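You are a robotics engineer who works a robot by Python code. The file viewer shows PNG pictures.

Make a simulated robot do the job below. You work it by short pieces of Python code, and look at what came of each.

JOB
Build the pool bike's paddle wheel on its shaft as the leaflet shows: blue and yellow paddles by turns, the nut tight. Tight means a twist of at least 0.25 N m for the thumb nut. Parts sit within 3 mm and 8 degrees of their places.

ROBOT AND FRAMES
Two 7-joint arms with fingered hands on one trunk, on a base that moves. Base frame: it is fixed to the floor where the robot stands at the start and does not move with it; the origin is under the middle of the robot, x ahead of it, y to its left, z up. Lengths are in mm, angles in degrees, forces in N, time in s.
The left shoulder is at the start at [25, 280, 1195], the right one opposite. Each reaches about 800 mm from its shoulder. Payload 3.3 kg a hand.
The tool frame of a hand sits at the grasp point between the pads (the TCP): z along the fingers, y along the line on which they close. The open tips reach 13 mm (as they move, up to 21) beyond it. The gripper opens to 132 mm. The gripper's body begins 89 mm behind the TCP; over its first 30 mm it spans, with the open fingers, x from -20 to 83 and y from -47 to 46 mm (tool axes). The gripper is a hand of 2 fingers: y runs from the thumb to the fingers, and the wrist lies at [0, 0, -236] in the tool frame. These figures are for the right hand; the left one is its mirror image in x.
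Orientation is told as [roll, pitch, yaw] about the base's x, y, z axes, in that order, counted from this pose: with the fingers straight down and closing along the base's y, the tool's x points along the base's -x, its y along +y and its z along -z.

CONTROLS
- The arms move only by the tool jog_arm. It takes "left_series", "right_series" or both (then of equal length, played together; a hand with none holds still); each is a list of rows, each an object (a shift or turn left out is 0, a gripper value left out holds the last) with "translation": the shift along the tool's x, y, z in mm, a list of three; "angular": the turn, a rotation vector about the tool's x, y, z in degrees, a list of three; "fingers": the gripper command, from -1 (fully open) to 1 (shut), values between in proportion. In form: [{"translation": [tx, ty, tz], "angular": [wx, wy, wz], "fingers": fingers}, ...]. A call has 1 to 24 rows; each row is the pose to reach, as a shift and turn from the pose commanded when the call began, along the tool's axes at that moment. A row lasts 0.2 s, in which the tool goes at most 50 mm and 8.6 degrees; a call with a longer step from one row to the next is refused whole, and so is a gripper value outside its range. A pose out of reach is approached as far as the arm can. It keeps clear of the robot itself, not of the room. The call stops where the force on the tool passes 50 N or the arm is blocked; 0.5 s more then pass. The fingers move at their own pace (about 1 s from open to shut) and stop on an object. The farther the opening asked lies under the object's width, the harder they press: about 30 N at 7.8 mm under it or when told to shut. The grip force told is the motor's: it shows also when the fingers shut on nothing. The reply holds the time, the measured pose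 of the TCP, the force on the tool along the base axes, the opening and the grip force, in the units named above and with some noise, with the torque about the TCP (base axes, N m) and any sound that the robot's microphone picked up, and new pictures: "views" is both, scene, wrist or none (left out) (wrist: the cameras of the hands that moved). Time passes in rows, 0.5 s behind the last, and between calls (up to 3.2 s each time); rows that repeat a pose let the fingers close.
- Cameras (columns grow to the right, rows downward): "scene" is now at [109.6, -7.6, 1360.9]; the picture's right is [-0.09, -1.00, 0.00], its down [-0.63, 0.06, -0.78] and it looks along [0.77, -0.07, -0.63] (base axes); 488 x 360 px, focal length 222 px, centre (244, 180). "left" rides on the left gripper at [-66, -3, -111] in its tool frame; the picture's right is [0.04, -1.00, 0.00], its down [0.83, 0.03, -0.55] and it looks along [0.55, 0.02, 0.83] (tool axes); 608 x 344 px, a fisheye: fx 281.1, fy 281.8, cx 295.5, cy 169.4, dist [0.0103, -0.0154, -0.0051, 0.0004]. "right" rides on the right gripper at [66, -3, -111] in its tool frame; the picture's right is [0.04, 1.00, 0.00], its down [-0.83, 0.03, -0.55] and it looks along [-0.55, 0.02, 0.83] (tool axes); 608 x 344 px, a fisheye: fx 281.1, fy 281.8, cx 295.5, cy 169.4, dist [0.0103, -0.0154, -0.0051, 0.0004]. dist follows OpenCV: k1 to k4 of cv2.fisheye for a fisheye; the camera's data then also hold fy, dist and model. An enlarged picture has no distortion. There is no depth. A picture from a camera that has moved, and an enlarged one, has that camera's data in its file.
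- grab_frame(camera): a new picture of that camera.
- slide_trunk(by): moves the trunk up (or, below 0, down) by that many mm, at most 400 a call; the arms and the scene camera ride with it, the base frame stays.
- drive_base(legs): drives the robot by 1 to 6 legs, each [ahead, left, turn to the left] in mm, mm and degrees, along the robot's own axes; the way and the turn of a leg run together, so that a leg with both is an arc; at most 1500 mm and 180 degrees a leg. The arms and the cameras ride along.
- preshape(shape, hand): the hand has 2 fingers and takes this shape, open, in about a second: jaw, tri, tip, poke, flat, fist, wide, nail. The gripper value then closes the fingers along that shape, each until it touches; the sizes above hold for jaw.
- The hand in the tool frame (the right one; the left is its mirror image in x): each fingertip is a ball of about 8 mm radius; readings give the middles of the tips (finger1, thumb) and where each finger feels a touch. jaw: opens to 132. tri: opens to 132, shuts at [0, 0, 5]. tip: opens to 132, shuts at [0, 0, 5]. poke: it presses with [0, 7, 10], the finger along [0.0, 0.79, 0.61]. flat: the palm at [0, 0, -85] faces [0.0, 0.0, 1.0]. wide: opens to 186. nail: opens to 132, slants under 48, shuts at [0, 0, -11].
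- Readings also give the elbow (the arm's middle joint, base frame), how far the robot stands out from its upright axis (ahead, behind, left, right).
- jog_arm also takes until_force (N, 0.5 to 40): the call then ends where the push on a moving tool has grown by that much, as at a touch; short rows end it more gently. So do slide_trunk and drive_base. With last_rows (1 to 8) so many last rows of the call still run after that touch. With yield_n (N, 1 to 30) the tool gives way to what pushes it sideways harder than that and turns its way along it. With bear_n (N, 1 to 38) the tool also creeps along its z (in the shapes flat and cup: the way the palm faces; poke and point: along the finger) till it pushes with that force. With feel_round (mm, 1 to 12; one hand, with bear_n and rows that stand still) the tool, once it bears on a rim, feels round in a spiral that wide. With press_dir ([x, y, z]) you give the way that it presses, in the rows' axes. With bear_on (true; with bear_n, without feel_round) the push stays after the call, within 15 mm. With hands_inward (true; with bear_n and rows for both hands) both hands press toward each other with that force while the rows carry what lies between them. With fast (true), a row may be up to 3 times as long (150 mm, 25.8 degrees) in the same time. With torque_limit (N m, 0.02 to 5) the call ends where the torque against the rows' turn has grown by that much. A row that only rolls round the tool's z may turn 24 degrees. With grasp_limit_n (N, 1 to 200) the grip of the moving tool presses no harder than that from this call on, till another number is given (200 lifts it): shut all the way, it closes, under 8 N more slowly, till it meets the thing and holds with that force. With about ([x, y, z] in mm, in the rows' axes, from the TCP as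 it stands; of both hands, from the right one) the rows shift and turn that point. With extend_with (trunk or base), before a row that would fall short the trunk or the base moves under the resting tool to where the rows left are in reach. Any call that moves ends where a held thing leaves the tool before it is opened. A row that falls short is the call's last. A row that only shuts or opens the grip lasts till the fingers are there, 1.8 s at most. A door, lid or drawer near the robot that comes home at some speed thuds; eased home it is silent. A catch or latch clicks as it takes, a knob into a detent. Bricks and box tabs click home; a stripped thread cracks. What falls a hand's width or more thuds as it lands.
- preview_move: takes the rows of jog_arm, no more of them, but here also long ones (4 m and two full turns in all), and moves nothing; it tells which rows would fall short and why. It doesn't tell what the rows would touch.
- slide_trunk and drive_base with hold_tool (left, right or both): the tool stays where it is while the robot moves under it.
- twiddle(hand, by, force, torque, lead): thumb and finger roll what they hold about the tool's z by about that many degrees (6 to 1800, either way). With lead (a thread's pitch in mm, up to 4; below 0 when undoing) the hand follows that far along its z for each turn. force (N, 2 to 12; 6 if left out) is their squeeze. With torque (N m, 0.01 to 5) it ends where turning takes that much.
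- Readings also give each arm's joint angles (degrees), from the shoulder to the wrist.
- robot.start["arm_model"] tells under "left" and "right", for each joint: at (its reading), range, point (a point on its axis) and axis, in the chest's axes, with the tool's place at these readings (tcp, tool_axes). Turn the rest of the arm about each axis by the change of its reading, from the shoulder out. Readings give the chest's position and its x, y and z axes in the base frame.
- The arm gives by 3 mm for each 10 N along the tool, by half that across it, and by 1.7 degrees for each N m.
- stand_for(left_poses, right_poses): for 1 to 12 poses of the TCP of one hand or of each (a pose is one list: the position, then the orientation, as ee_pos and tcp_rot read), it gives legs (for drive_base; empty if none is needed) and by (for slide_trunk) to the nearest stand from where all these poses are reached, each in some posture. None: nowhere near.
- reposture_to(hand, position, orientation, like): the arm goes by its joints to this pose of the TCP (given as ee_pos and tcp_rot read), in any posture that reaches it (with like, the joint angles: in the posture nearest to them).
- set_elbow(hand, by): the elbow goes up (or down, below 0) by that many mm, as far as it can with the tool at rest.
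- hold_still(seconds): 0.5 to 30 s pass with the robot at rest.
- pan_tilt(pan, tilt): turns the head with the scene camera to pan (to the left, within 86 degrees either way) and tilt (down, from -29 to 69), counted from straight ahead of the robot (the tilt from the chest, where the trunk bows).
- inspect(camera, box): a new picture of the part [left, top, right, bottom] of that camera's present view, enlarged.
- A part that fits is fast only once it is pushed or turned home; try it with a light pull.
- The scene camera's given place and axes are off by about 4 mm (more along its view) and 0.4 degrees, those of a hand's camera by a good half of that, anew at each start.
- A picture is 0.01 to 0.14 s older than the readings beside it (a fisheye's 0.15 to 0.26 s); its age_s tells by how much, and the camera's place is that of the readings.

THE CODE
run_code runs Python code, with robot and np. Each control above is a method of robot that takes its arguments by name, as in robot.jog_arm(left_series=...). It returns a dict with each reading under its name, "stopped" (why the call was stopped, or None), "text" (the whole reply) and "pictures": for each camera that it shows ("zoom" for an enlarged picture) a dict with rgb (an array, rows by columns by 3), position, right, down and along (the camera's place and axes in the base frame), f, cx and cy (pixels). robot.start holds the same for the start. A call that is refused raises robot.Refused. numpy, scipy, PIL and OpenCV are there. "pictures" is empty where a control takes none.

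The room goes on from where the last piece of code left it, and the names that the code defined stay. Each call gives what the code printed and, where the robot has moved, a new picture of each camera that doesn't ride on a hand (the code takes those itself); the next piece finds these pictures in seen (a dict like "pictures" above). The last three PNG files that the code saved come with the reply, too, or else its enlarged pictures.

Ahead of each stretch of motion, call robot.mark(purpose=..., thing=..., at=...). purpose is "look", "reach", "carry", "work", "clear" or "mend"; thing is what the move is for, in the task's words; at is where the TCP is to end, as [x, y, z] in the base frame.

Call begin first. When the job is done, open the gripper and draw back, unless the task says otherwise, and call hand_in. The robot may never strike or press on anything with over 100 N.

Request:
begin()

```text
The code runs in /workdir/runs/start0.
clock: 0.0
left_ee_pos: [432.0, 232.1, 1168.9]
left_tcp_rot: [0.0, 0.1, 0.0]
left_wrist_force: [-0.5, -0.4, 0.2]
left_torque: [-0.01, 0.0, 0.02]
left_grip_width: 131.8
left_grasp_force: 0.1
left_shape: jaw
left_fingertips: [[0.2, 73.5, 5.2], [-0.3, -75.5, 5.3]]
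left_joint angles: [146.1, 3.7, -141.2, 65.7, -83.1, 65.9, -140.8]
left_elbow: [209.0, 281.5, 1423.1]
right_ee_pos: [383.1, -146.3, 1159.4]
right_tcp_rot: [0.0, 0.1, 0.0]
right_wrist_force: [-0.5, -0.5, 0.2]
right_torque: [0.02, 0.03, 0.01]
right_grip_width: 131.9
right_grasp_force: 0.2
right_shape: jaw
right_fingertips: [[0.5, 73.7, 4.7], [-0.2, -73.3, 4.8]]
right_joint angles: [145.9, 5.1, -118.1, 79.5, -83.8, 56.5, 63.3]
right_elbow: [204.1, -280.7, 1423.9]
trunk travel left (down, up): [-476.0, 285.0]
robot x, y, heading: [-0.9, 0.5, 0.4]
stands out: [523.0, 280.0, 353.0, 350.0]
chest position: [10.6, 0.2, 1194.2]
chest axes: [[0.9996, 0.0, -0.0294], [0.0, 1.0, -0.0002], [0.0294, 0.0002, 0.9996]]
head pan, tilt: [-5.2, 38.8]
at 0 s; pictures: scene
```

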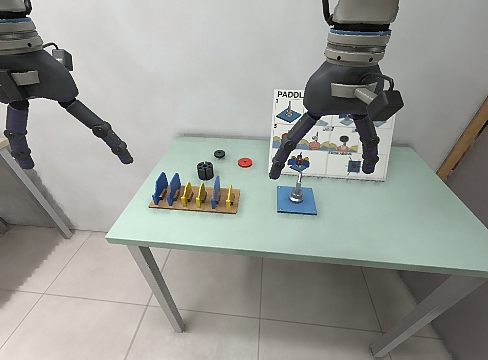

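```python
print(robot.start.keys())
for k,v in robot.start.items():
    if k not in ('pictures','text'): print(k, v)
p=robot.start['pictures']['scene']
print({k:v for k,v in p.items() if k!='rgb'})
r=robot.inspect(camera='scene', box=[265,80,405,190])
r=robot.inspect(camera='scene', box=[140,140,260,225])
r=robot.inspect(camera='scene', box=[260,160,340,220])
```

```text
dict_keys(['stopped', 'text', 'clock', 'left_ee_pos', 'left_tcp_rot', 'left_wrist_force', 'left_torque', 'left_grip_width', 'left_grasp_force', 'left_shape', 'left_fingertips', 'left_joint angles', 'left_elbow', 'right_ee_pos', 'right_tcp_rot', 'right_wrist_force', 'right_torque', 'right_grip_width', 'right_grasp_force', 'right_shape', 'right_fingertips', 'right_joint angles', 'right_elbow', 'trunk travel left (down, up)', 'robot x, y, heading', 'stands out', 'chest position', 'chest axes', 'head pan, tilt', 'pictures', 'arm_model'])
stopped None
clock 0.0
left_ee_pos [432.0, 232.1, 1168.9]
left_tcp_rot [0.0, 0.1, 0.0]
left_wrist_force [-0.5, -0.4, 0.2]
left_torque [-0.01, 0.0, 0.02]
left_grip_width 131.8
left_grasp_force 0.1
left_shape jaw
left_fingertips [[0.2, 73.5, 5.2], [-0.3, -75.5, 5.3]]
left_joint angles [146.1, 3.7, -141.2, 65.7, -83.1, 65.9, -140.8]
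left_elbow [209.0, 281.5, 1423.1]
right_ee_pos [383.1, -146.3, 1159.4]
right_tcp_rot [0.0, 0.1, 0.0]
right_wrist_force [-0.5, -0.5, 0.2]
right_torque [0.02, 0.03, 0.01]
right_grip_width 131.9
right_grasp_force 0.2
right_shape jaw
right_fingertips [[0.5, 73.7, 4.7], [-0.2, -73.3, 4.8]]
right_joint angles [145.9, 5.1, -118.1, 79.5, -83.8, 56.5, 63.3]
right_elbow [204.1, -280.7, 1423.9]
trunk travel left (down, up) [-476.0, 285.0]
robot x, y, heading [-0.9, 0.5, 0.4]
stands out [523.0, 280.0, 353.0, 350.0]
chest position [10.6, 0.2, 1194.2]
chest axes [[0.9996, 0.0, -0.0294], [0.0, 1.0, -0.0002], [0.0294, 0.0002, 0.9996]]
head pan, tilt [-5.2, 38.8]
arm_model {'left': {'at': [146.07, 3.68, -141.24, 65.67, -83.13, 65.93, -140.82], 'range': [[-66.0, 170.0], [-23.0, 147.0], [-147.0, 147.0], [2.0, 144.0], [-84.0, 84.0], [-115.0, 115.0], [-172.0, 172.0]], 'point': [[15.5, 213.9, 0.9], [15.5, 280.0, 0.9], [63.9, 285.6, 73.4], [195.8, 280.9, 231.3], [368.5, 182.4, 253.1], [410.3, 232.5, 225.5], [412.0, 232.5, 170.6]], 'axis': [[0.0, -1.0, -0.0002], [-0.8318, -0.0001, 0.5551], [-0.5539, -0.0641, -0.8301], [0.493, 0.7782, -0.389], [-0.2283, -0.3157, -0.921], [-0.7746, 0.632, -0.0246], [-0.0321, -0.0003, 0.9995]], 'slides': [False, False, False, False, False, False, False], 'tcp': [417.8, 232.6, -10.7], 'tool_axes': [[-0.9995, 0.0003, -0.0321], [0.0003, 1.0, 0.0003], [0.0321, 0.0003, -0.9995]]}, 'right': {'at': [145.93, 5.1, -118.09, 79.51, -83.79, 56.46, 63.34], 'range': [[-66.0, 170.0], [-23.0, 147.0], [-147.0, 147.0], [2.0, 144.0], [-84.0, 84.0], [-115.0, 115.0], [-172.0, 172.0]], 'point': [[15.5, -214.4, 0.8], [15.5, -280.5, 0.8], [64.0, -288.2, 73.1], [189.4, -281.5, 236.1], [307.2, -120.6, 251.6], [361.2, -147.1, 214.2], [363.0, -147.2, 159.3]], 'axis': [[0.0, -1.0, -0.0002], [0.8304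, 0.0001, -0.5571], [0.5549, -0.0891, 0.8271], [-0.7093, 0.4688, 0.5264], [0.4665, -0.2476, 0.8492], [0.4485, 0.8936, 0.0141], [0.0324, -0.0005, -0.9995]], 'slides': [False, False, False, False, False, False, False], 'tcp': [368.8, -147.2, -22.0], 'tool_axes': [[-0.9995, 0.0001, -0.0324], [0.0001, 1.0, -0.0005], [0.0324, -0.0005, -0.9995]]}}
{'position': array([ 109.6,   -7.6, 1360.9]), 'right': array([-9.050e-02, -9.959e-01,  5.000e-04]), 'down': array([-0.6263,  0.0565, -0.7775]), 'along': array([ 0.7743, -0.0707, -0.6289]), 'f': 222.0, 'cx': 244.0, 'cy': 180.0, 'age_s': 0.025}
at 0 s; pictures: 002_zoom.png, 003_zoom.png, 004_zoom.png
```

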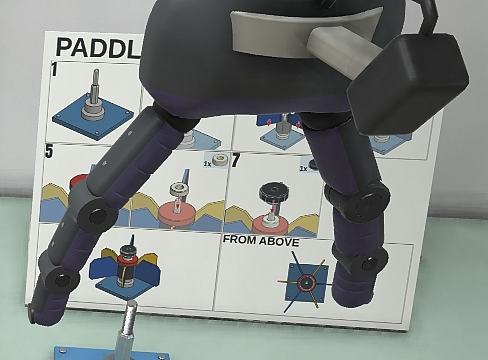

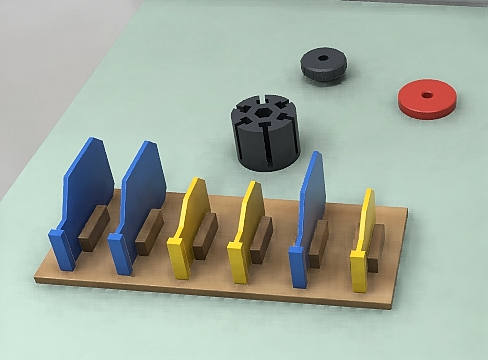

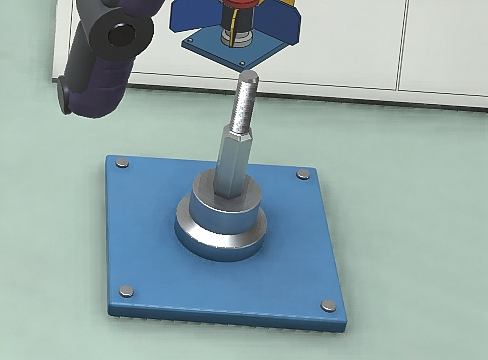

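```python
from PIL import Image
def save(pic,name,scale=1):
    im=Image.fromarray(pic['rgb'])
    if scale!=1: im=im.resize((int(im.width*scale),int(im.height*scale)),Image.LANCZOS)
    im.save(name)
rl=robot.grab_frame(camera='left'); rr=robot.grab_frame(camera='right')
print(rl['text']); 
for r in (rl,rr):
    for k,p in r['pictures'].items():
        print(k,{a:b for a,b in p.items() if a!='rgb'})
save(rl['pictures']['left'],'l.png',2); save(rr['pictures']['right'],'r.png',2)
save(robot.start['pictures']['scene'],'s.png',2.5)
```

```text
taken
left {'position': array([ 497. ,  228.9, 1280. ]), 'right': array([-4.170e-02, -9.992e-01, -1.000e-04]), 'down': array([-0.8323,  0.0347,  0.5534]), 'along': array([-0.5529,  0.0231, -0.833 ]), 'f': 281.1, 'cx': 295.5, 'cy': 169.4, 'fy': 281.8, 'dist': array([ 0.0103, -0.0154, -0.0051,  0.0004]), 'model': 'fisheye', 'age_s': 0.179}
right {'position': array([ 316.1, -149.2, 1270.3]), 'right': array([-4.120e-02,  9.992e-01, -1.000e-04]), 'down': array([0.8326, 0.0344, 0.5528]), 'along': array([ 0.5523,  0.0226, -0.8333]), 'f': 281.1, 'cx': 295.5, 'cy': 169.4, 'fy': 281.8, 'dist': array([ 0.0103, -0.0154, -0.0051,  0.0004]), 'model': 'fisheye', 'age_s': 0.211}
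at 0 s; pictures: l.png, r.png, s.png
```

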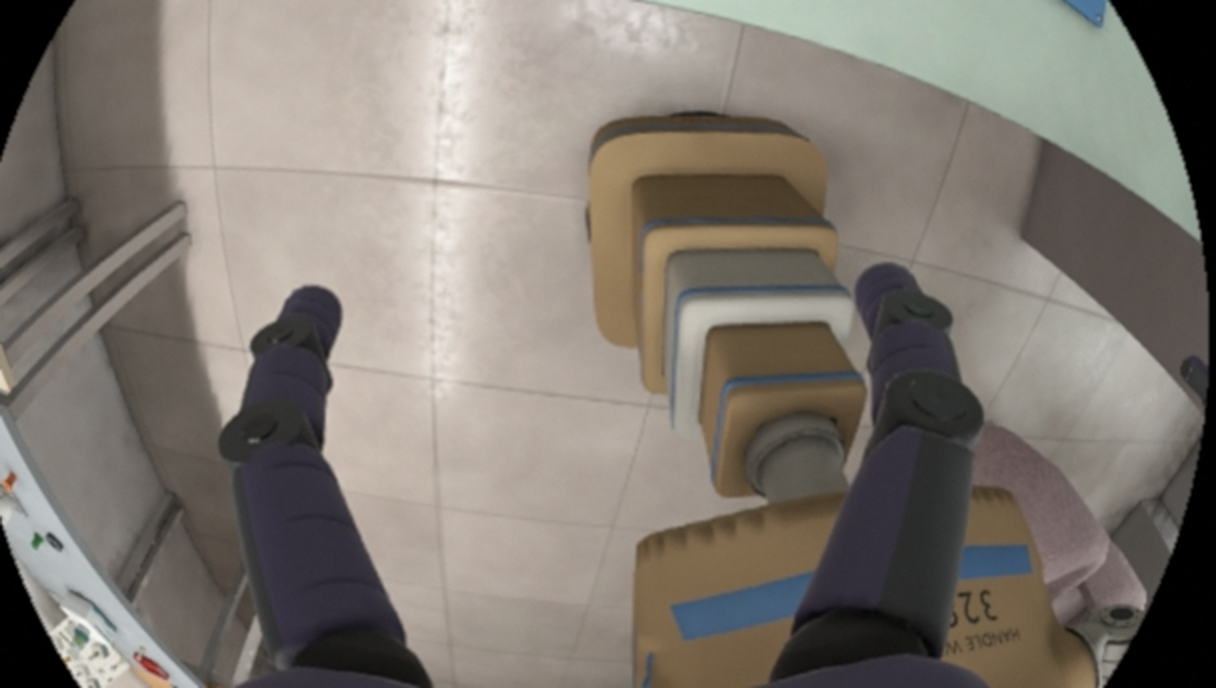

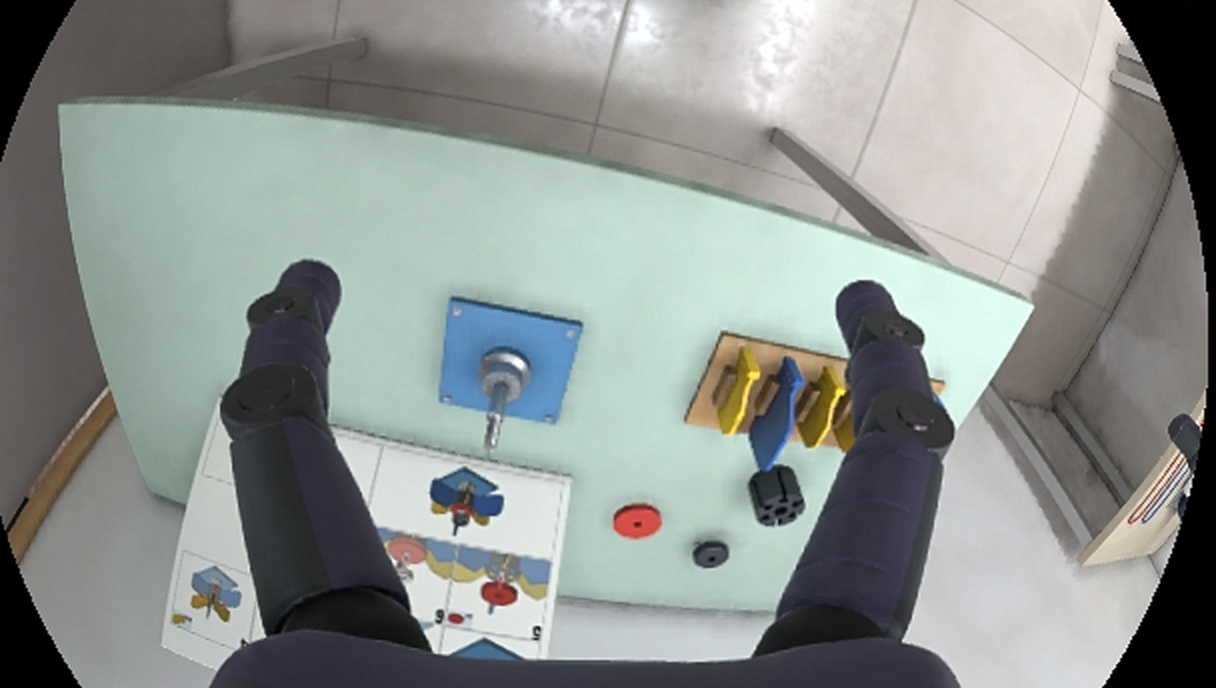

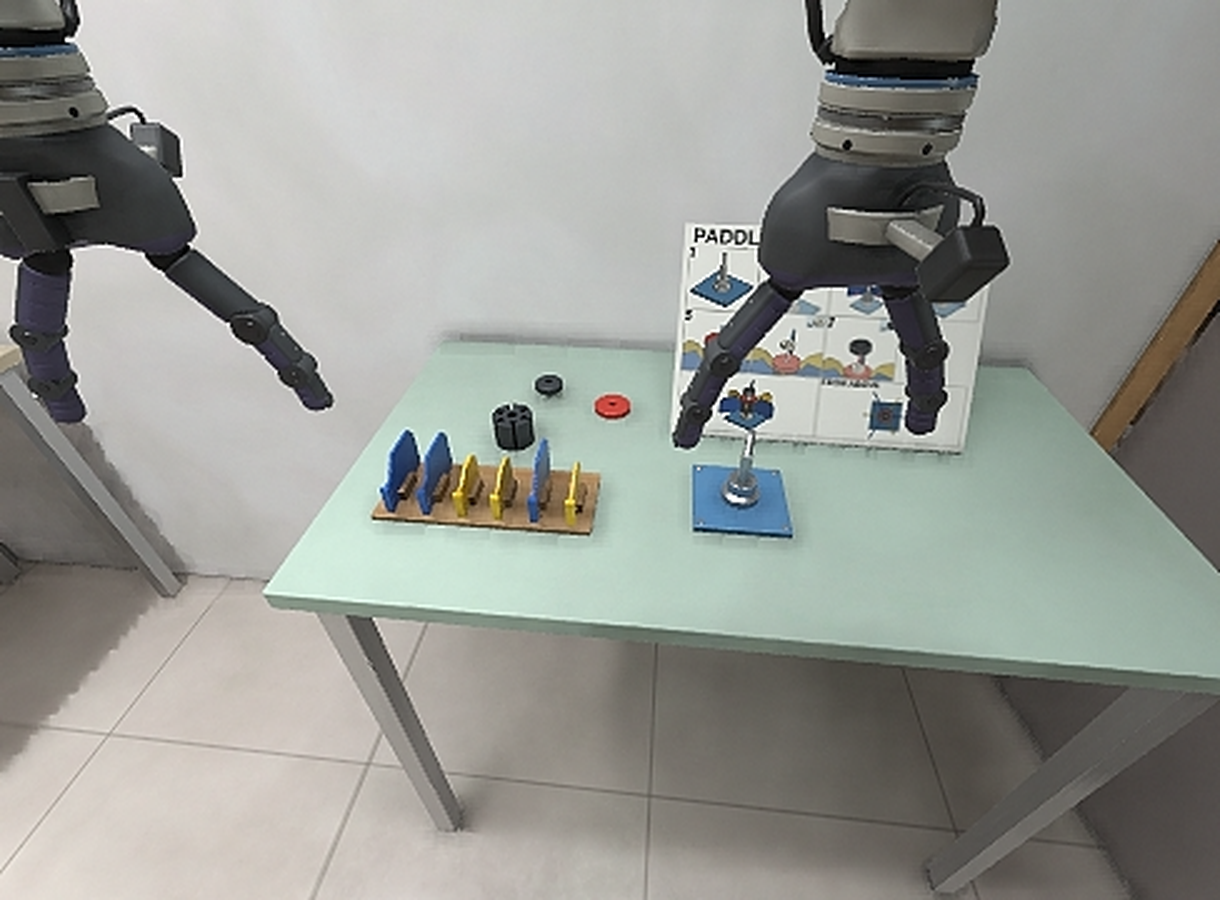

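```python
def zoom(cam,box,name=None,scale=2,rot=0):
    r=robot.inspect(camera=cam, box=box)
    p=r['pictures']['zoom']
    if name:
        im=Image.fromarray(p['rgb'])
        im=im.resize((int(im.width*scale),int(im.height*scale)),Image.LANCZOS)
        if rot: im=im.rotate(rot,expand=True)
        im.save(name)
    return p
z1=zoom('right',[150,205,300,335],'a.png',2,180)
z2=zoom('right',[295,215,420,305],'b.png',2,180)
z3=zoom('scene',[190,138,262,186],'c.png',2)
```

```text
at 0 s; pictures: a.png, b.png, c.png
```

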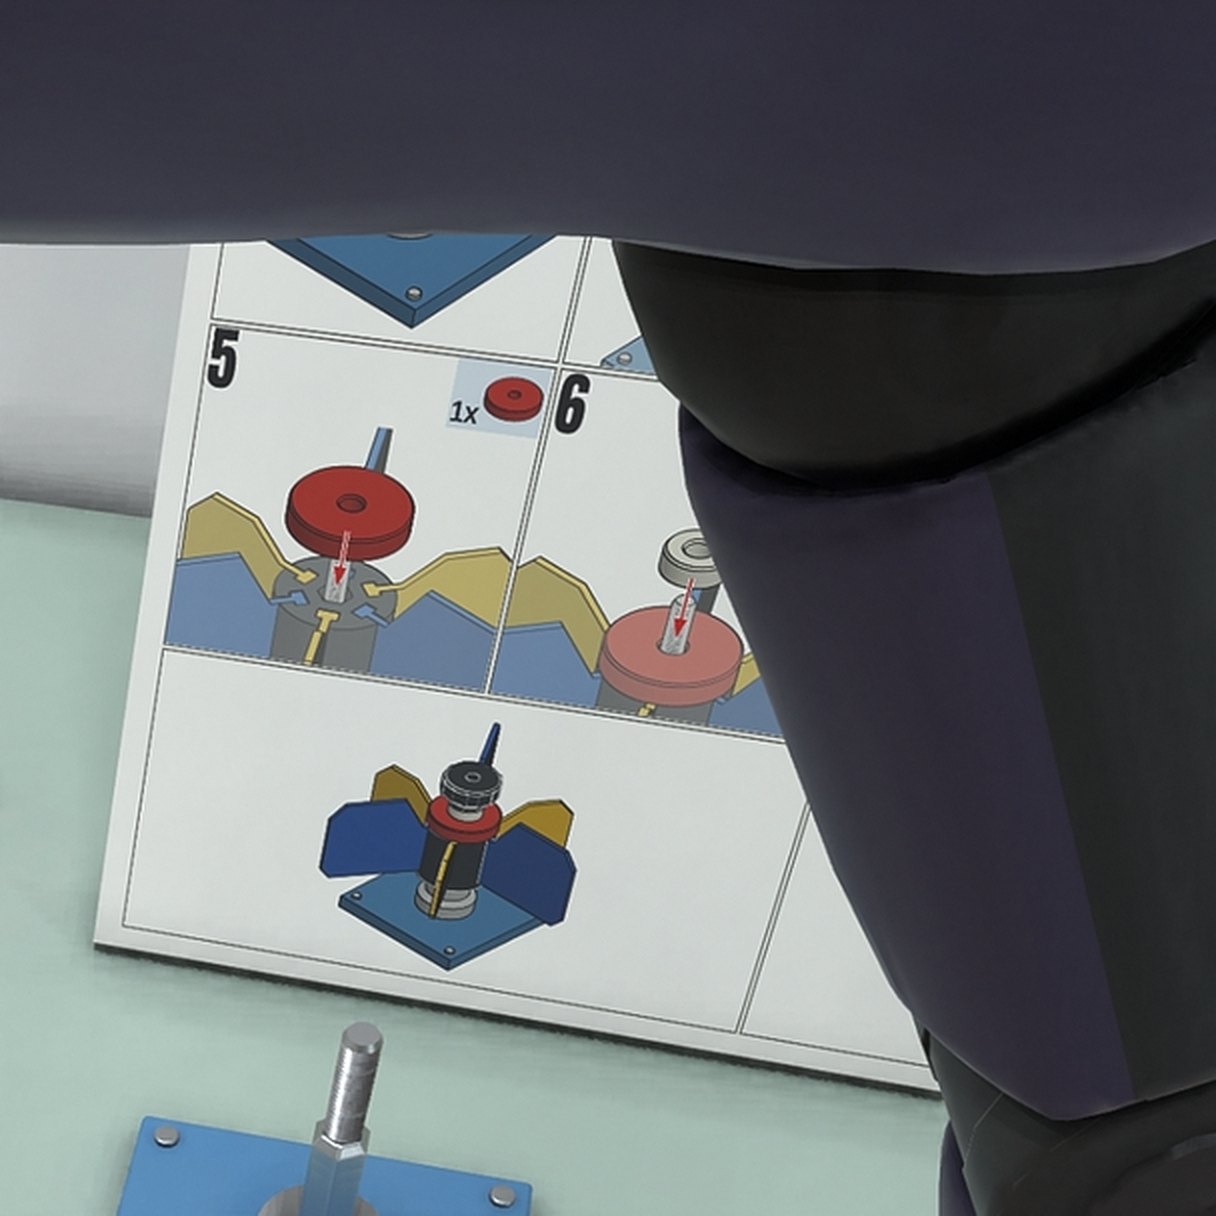

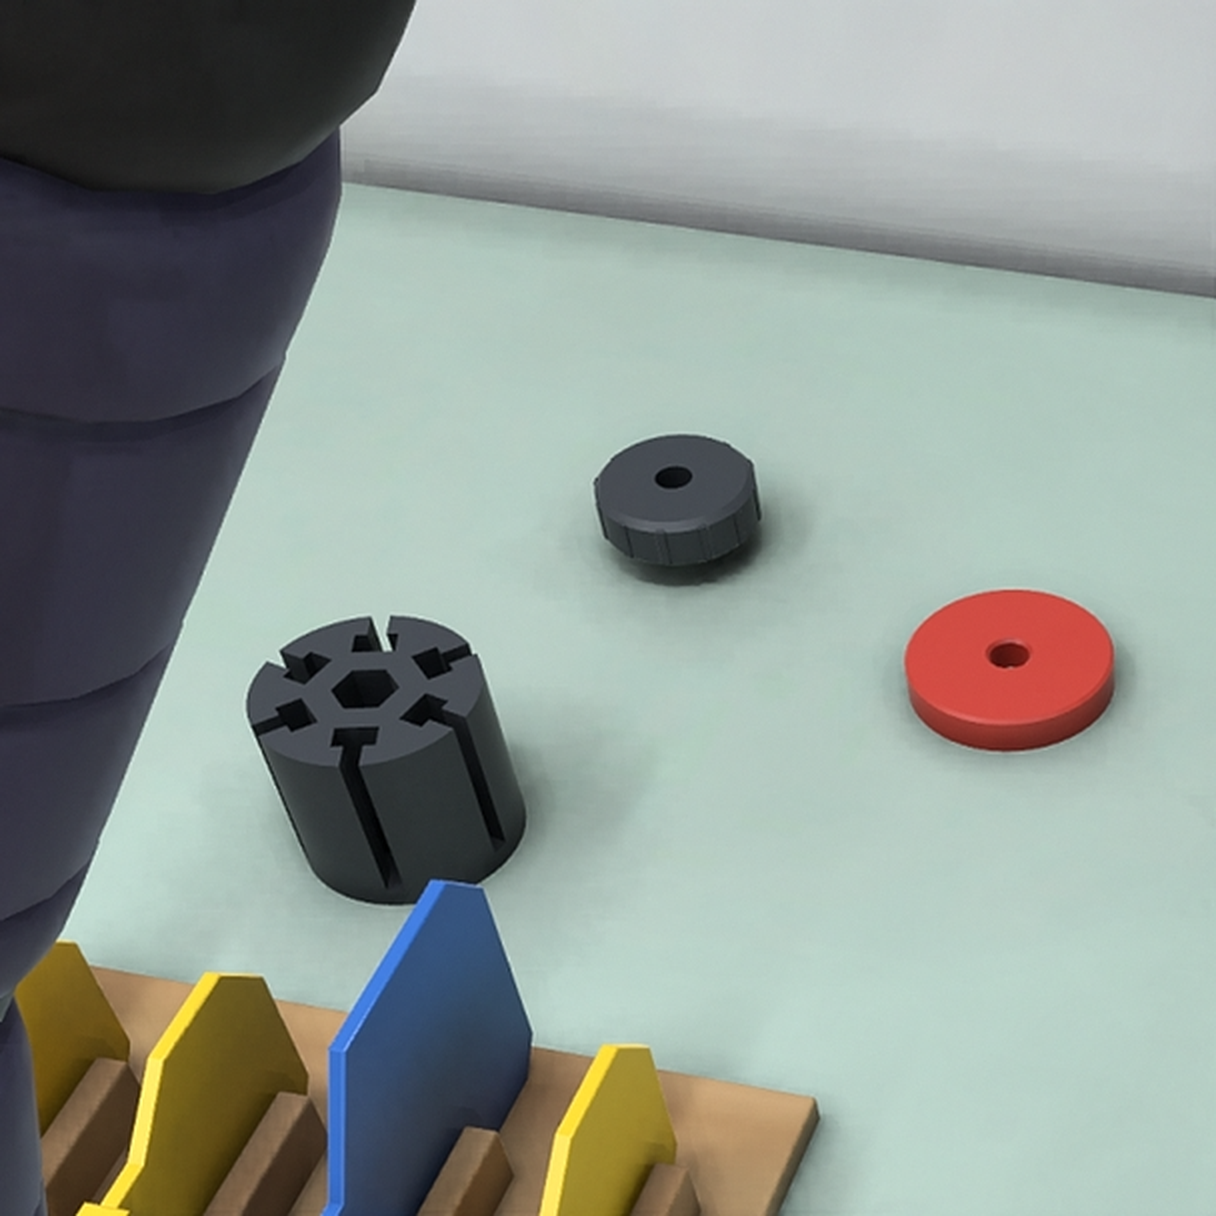

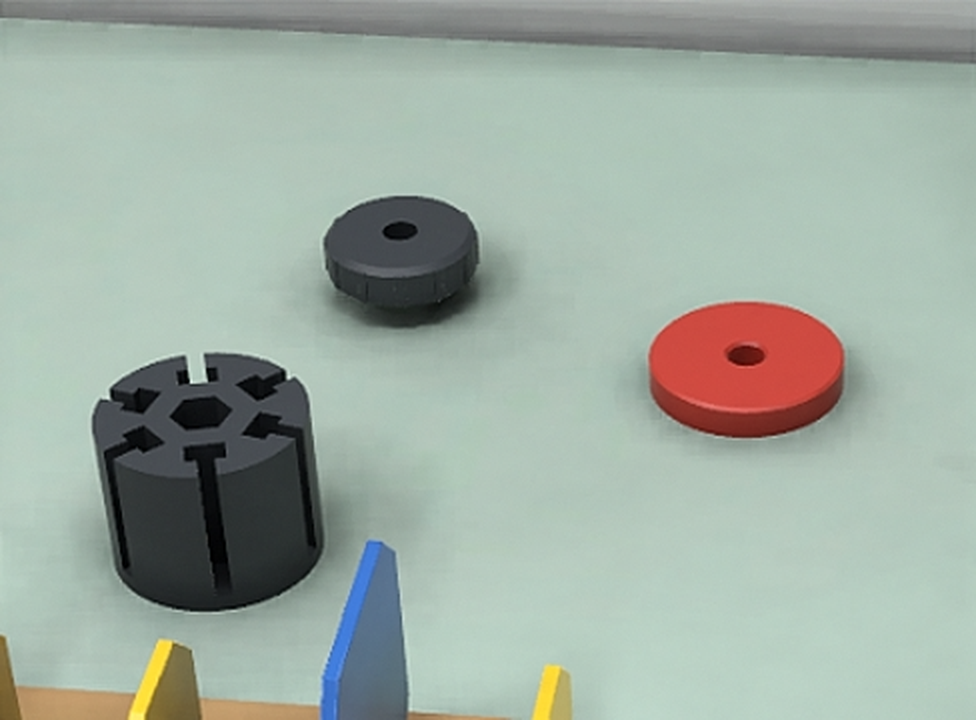

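```python
z=zoom('scene',[100,125,280,260],'a.png',2.4)
z=zoom('scene',[260,125,488,290],'b.png',2.4)
z=zoom('right',[330,130,530,320],'c.png',2,180)
```

```text
at 0 s; pictures: a.png, b.png, c.png
```

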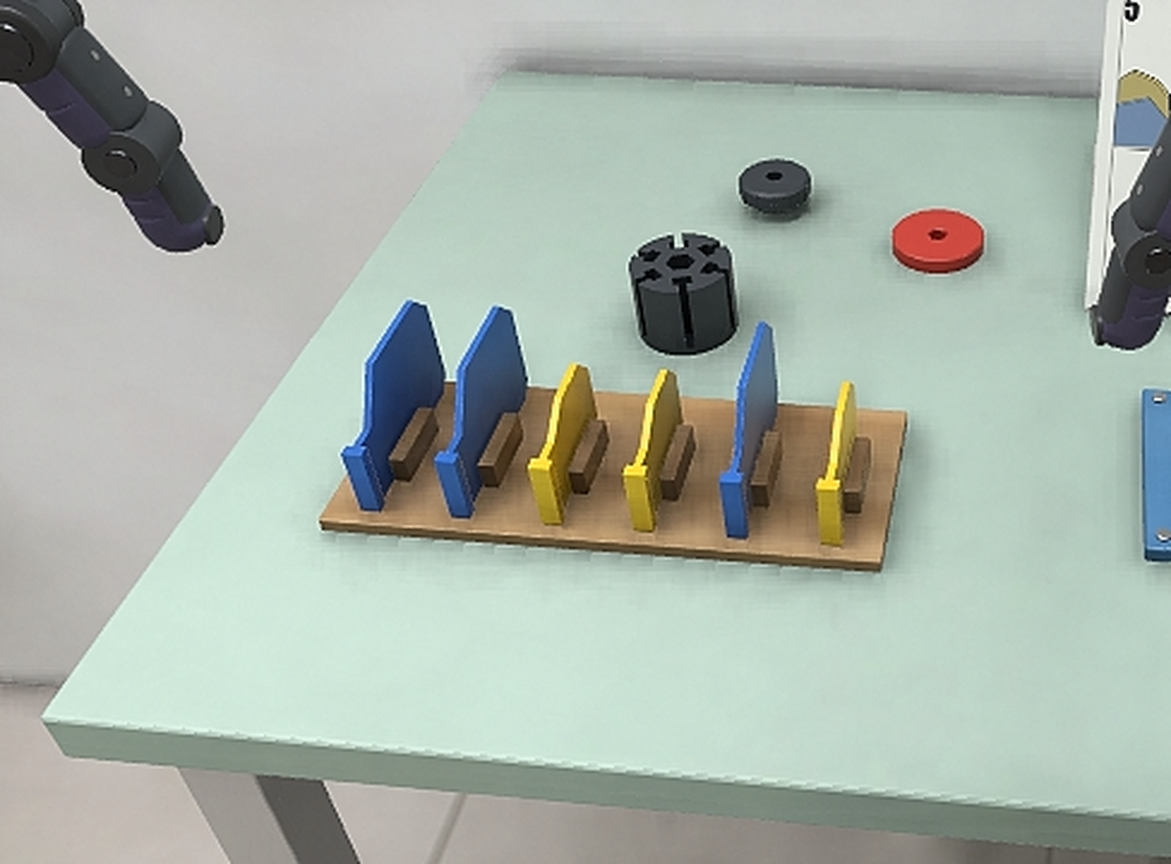

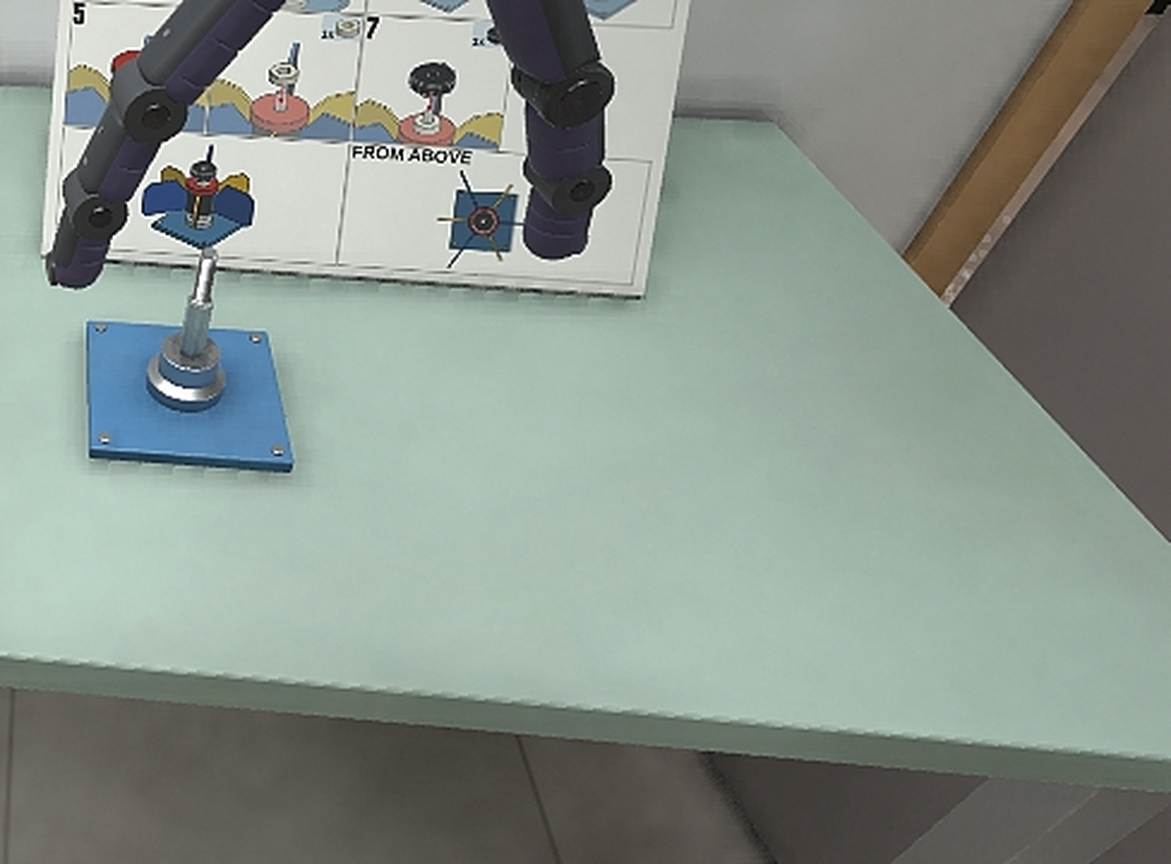

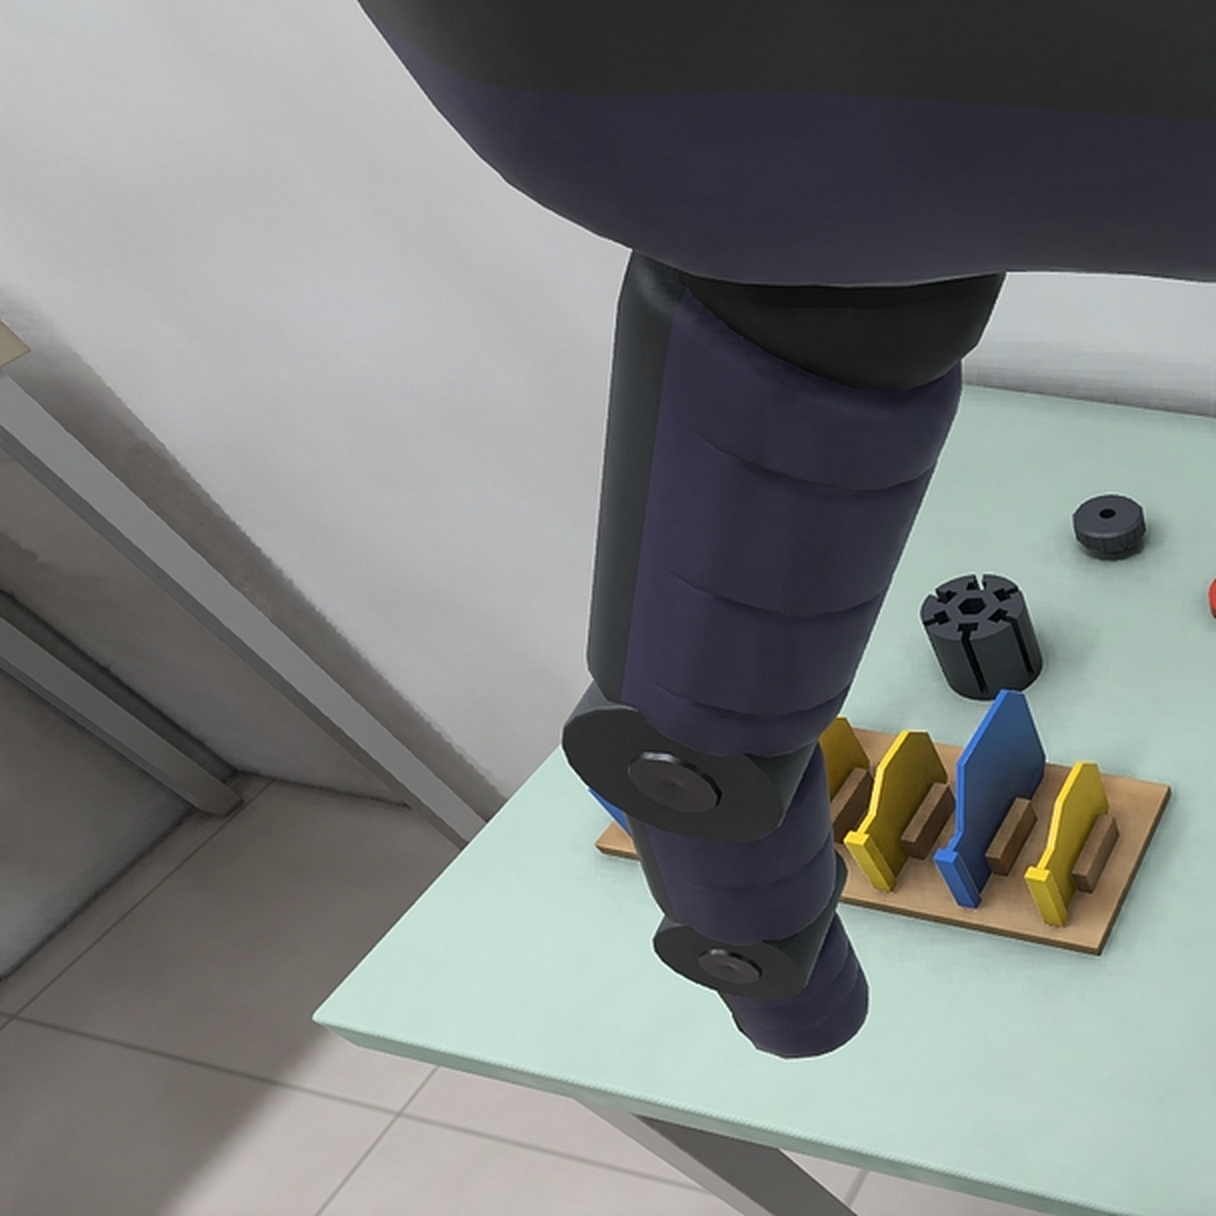

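```python
import cv2
from scipy.spatial.transform import Rotation as Rot
np.set_printoptions(precision=2,suppress=True,linewidth=150)
def ray(p,u,v):
    if p.get('model')=='fisheye':
        K=np.array([[p['f'],0,p['cx']],[0,p['fy'],p['cy']],[0,0,1.]])
        x,y=cv2.fisheye.undistortPoints(np.array([[[u,v]]],float),K,np.array(p['dist'],float))[0,0]
    else:
        x=(u-p['cx'])/p['f']; y=(v-p['cy'])/p.get('fy',p['f'])
    d=x*np.array(p['right'])+y*np.array(p['down'])+np.array(p['along'])
    return np.array(p['position'],float), d/np.linalg.norm(d)
def proj(p,X):
    d=np.array(X,float)-p['position']
    c=np.array([d@p['right'],d@p['down'],d@p['along']])
    if p.get('model')=='fisheye':
        r=np.hypot(c[0],c[1]); th=np.arctan2(r,c[2]); k=p['dist']
        td=th*(1+k[0]*th**2+k[1]*th**4+k[2]*th**6+k[3]*th**8)
        return np.array([p['cx']+p['f']*td*c[0]/r,p['cy']+p['fy']*td*c[1]/r])
    return np.array([p['cx']+p['f']*c[0]/c[2],p['cy']+p.get('fy',p['f'])*c[1]/c[2]])
def onz(p,u,v,z):
    o,d=ray(p,u,v); return o+d*(z-o[2])/d[2]
def tri(*rays):
    A=np.zeros((3,3));b=np.zeros(3)
    for o,d in rays:
        M=np.eye(3)-np.outer(d,d);A+=M;b+=M@o
    X=np.linalg.solve(A,b)
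    return X,[float(np.linalg.norm((np.eye(3)-np.outer(d,d))@(X-o))) for o,d in rays]
print({a:b for a,b in z2.items() if a!='rgb'}, z2['rgb'].shape)
print({a:b for a,b in z3.items() if a!='rgb'}, z3['rgb'].shape)
def r180(p,u,v,s=2): 
    h,w=p['rgb'].shape[:2]; return (w-u/s,h-v/s)
for n,a,b in [('hub',(364,689),(201,412)),('nut',(673,477),(400,231)),('cap',(1008,654),(746,353))]:
    print(n,tri(ray(z2,*r180(z2,*a)),ray(z3,b[0]/2,b[1]/2)))
zs=zoom('scene',[265,160,335,220],'a.png',2.4)
zr=zoom('right',[210,140,300,230],'b.png',2,180)
```

```text
{'position': array([ 316.1, -149.2, 1270.3]), 'right': array([-0.04,  1.  , -0.  ]), 'down': array([0.83, 0.03, 0.55]), 'along': array([ 0.55,  0.02, -0.83]), 'f': 1168.9, 'cx': 2.0, 'cy': -120.6, 'age_s': 0.211} (608, 608, 3)
{'position': array([ 109.6,   -7.6, 1360.9]), 'right': array([-0.09, -1.  ,  0.  ]), 'down': array([-0.63,  0.06, -0.78]), 'along': array([ 0.77, -0.07, -0.63]), 'f': 1504.5, 'cx': 366.0, 'cy': 302.0, 'age_s': 0.025} (360, 488, 3)
hub (array([772.05,  73.71, 901.19]), [2.17627208895585, 2.176272088955812])
nut (array([886.41,  21.73, 883.25]), [2.023142001605575, 2.0231420016054797])
cap (array([822.78, -75.88, 876.82]), [2.4504289684942213, 2.450428968493899])
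at 0 s; pictures: a.png, b.png
```

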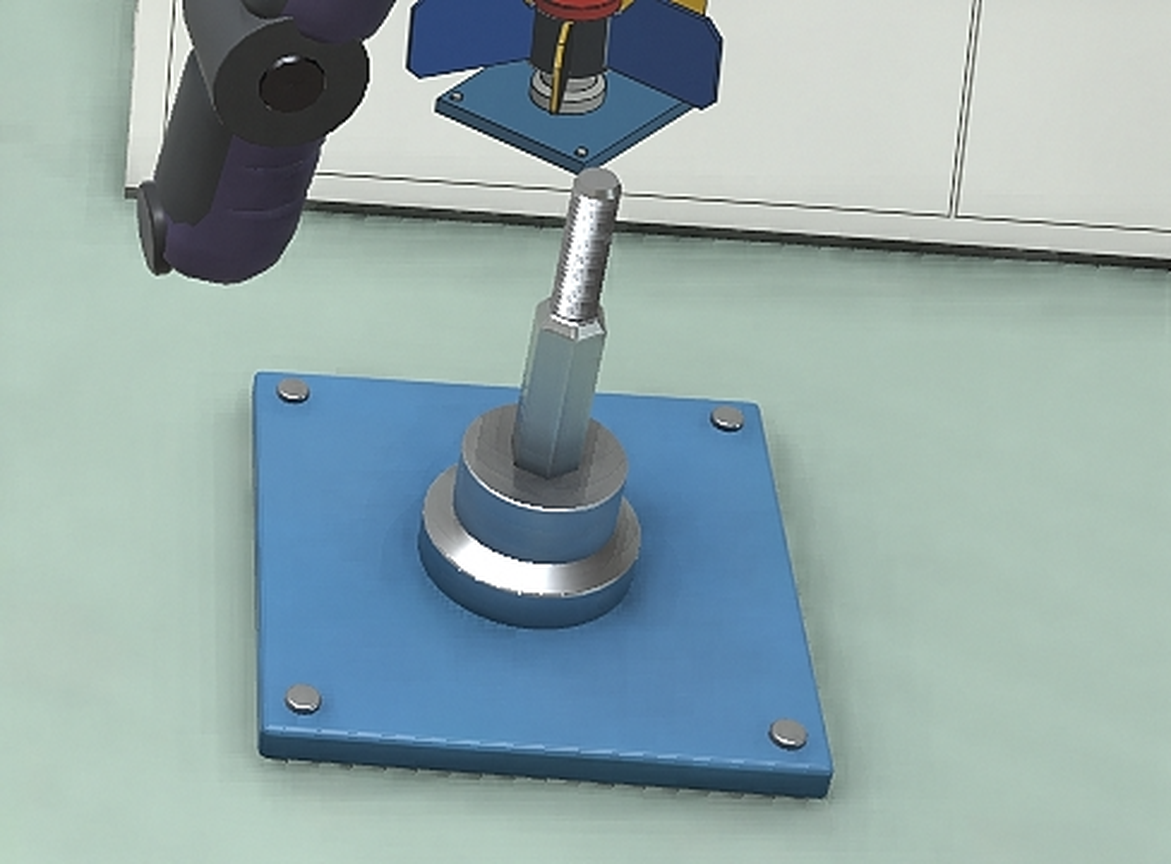

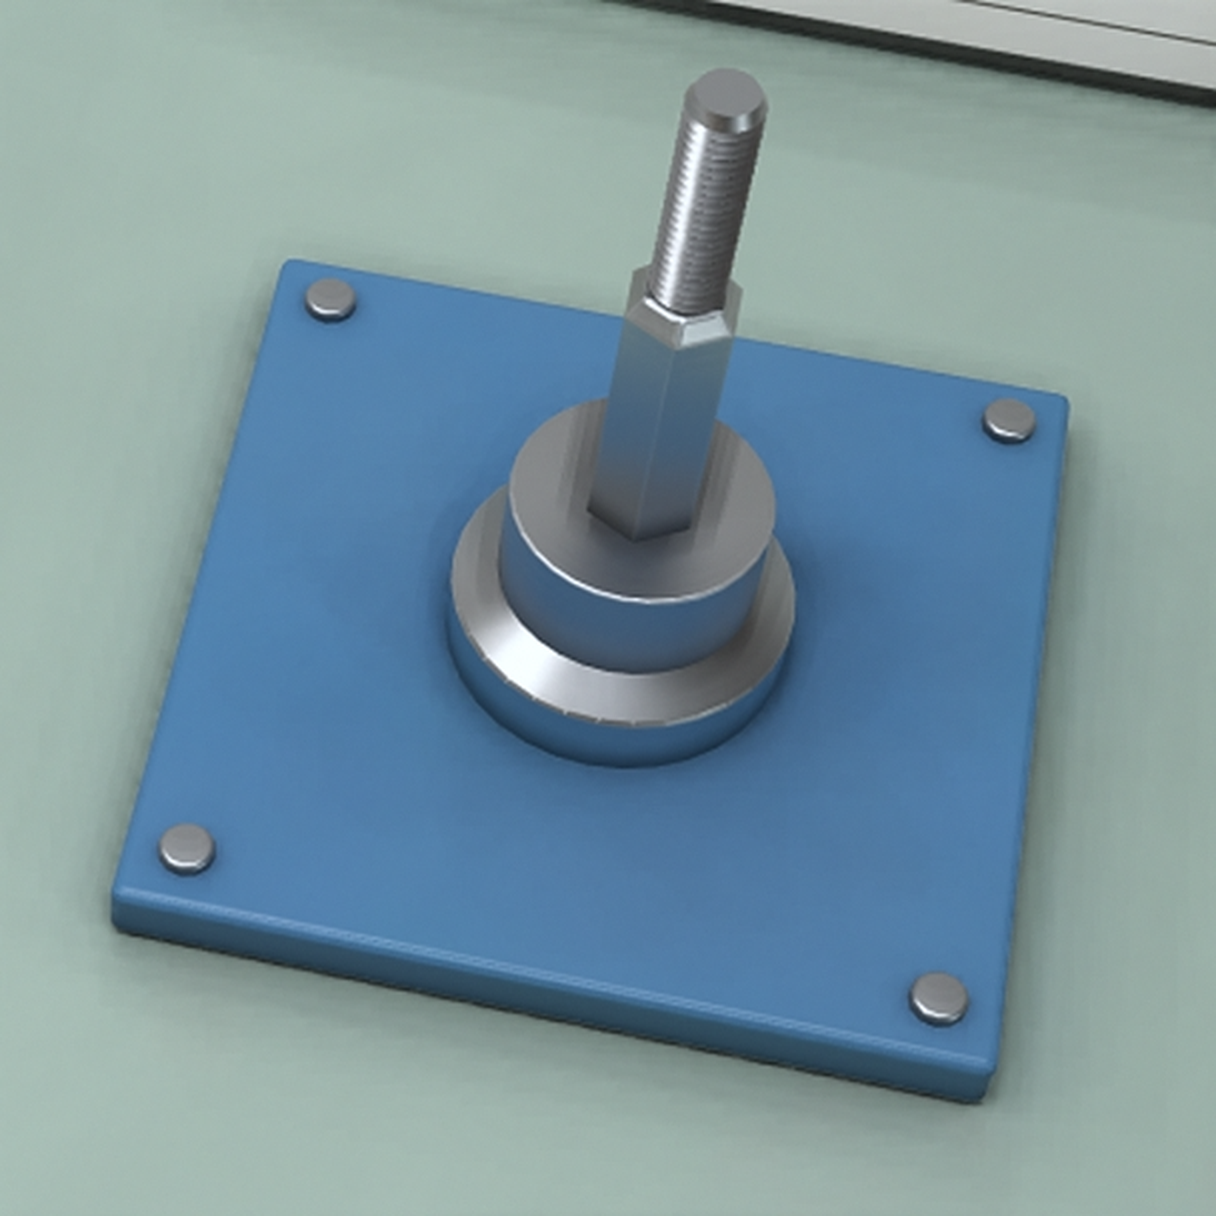

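```python
pts={'tip':((727,96),(597,182)),'FL':((330,297),(292,388)),'FR':((1009,417),(727,417)),'NL':((187,845),(303,696)),'NR':((939,996),(788,732)),
'hexbase_near':((636,541),(550,478)),'hextop_near':((679,349),(573,342)),'plateNLb':((113,928),(261,754)),'plateNRb':((985,1102),(829,797))}
P0={}
for n,(a,b) in pts.items():
    X,e=tri(ray(zr,*r180(zr,*a)),ray(zs,b[0]/2.4,b[1]/2.4)); P0[n]=X
    print(n,X,e)
s0=robot.start['pictures']['scene']; r0=rr['pictures']['right']
print('table corner',tri(ray(s0,265/2.5,593/2.5),ray(r0,1034/2,307/2)))
for u,v in [(265,593),(1219,680),(443,341),(1028,367),(672,440),(966,452),(373,515),(590,531),(601,474)]:
    print((u,v),onz(s0,u/2.5,v/2.5,860))
```

```text
tip [ 601.28 -212.62  981.29] [4.29416341990156, 4.294163419901626]
FL [ 664.34 -175.81  876.28] [4.374574735765079, 4.374574735765021]
FR [ 645.15 -271.89  876.7 ] [5.5062389593097665, 5.506238959309658]
NL [ 574.39 -158.37  868.68] [5.1047521852759346, 5.104752185275939]
NR [ 556.7  -257.    866.44] [5.974023578267155, 5.974023578267064]
hexbase_near [ 600.4  -213.94  903.06] [5.140490391419215, 5.140490391418964]
hextop_near [ 600.3  -213.53  940.63] [4.534407220880407, 4.534407220880383]
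plateNLb [ 567.48 -148.91  858.84] [4.918739957107566, 4.918739957107308]
plateNRb [ 547.43 -264.57  855.62] [6.1825155699647665, 6.182515569964919]
table corner (array([531.78, 346.86, 844.04]), [4.433781875306062, 4.4337818753061615])
(265, 593) [513.67 332.31 860.  ]
(1219, 680) [ 328.52 -608.37  860.  ]
(443, 341) [1081.78  221.5   860.  ]
(1028, 367) [ 891.68 -818.44  860.  ]
(672, 440) [ 741.37 -156.67  860.  ]
(966, 452) [ 676.04 -570.32  860.  ]
(373, 515) [624.01 243.62 860.  ]
(590, 531) [572.56 -25.52 860.  ]
(601, 474) [675.64 -47.   860.  ]
at 0 s; pictures: none, as the robot has not moved
```

```python
l0=rl['pictures']['left']
print('legs', onz(s0,455/2.5,828/2.5,0), onz(s0,940/2.5,890/2.5,0), onz(r0,776/2,133/2,0), onz(r0,362/2,46/2,0))
for z in (100,200,300):
    print(z,[onz(l0,u/2,v/2,z)[:2] for u,v in [(595,150),(700,130),(820,160),(600,340)]])
poses=[[603,-214,1000,0,0,169],[603,-214,930,0,0,169+90],[603,-214,930,0,0,169-90],[772,74,885,0,0,169],[886,22,875,0,0,169],[823,-76,868,0,0,169],[670,205,910,0,0,169],[625,-10,910,0,0,169]]
for ps in (poses,poses[:4]+poses[6:],poses[:3]+poses[6:]):
    try:
        r=robot.stand_for(left_poses=ps); print(r['text'], {k:v for k,v in r.items() if k not in('text','pictures')})
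    except Exception as e: print(e)
poses_r=[p[:5]+[p[5]-180] for p in poses]
r=robot.stand_for(right_poses=poses_r); print(r['text'])
```

```text
legs [547.75 281.26   0.  ] [ 354.41 -683.2     0.  ] [565.89 292.92   0.  ] [ 385.69 -666.1     0.  ]
100 [array([193.48, 233.1 ]), array([233.85,   8.63]), array([ 172.84, -272.26]), array([-290.79,  239.08])]
200 [array([219.2 , 232.75]), array([256.15,  27.3 ]), array([ 200.31, -229.79]), array([-224.03,  238.22])]
300 [array([244.92, 232.39]), array([278.45,  45.97]), array([ 227.78, -187.32]), array([-157.27,  237.36])]
legs: [[300.0, -225.0, 0.0], [0.0, 0.0, -15.0]]
by: -100.0 {'stopped': None, 'legs': [[300.0, -225.0, 0.0], [0.0, 0.0, -15.0]], 'by': -100.0}
legs: [[300.0, -225.0, 0.0]]
by: 0.0 {'stopped': None, 'legs': [[300.0, -225.0, 0.0]], 'by': 0.0}
legs: [[225.0, -225.0, 0.0]]
by: 0.0 {'stopped': None, 'legs': [[225.0, -225.0, 0.0]], 'by': 0.0}
legs: [[225.0, 150.0, 0.0], [0.0, 0.0, 30.0]]
by: -100.0
at 0 s; pictures: scene
```

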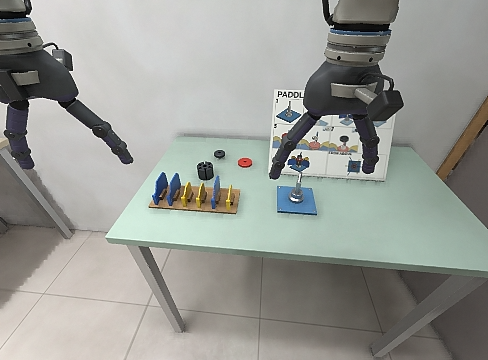

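```python
zc=zoom('left',[280,50,480,290],'a.png',2)
print(zc['rgb'].shape)
```

```text
(608, 608, 3)
at 0 s; pictures: a.png
```

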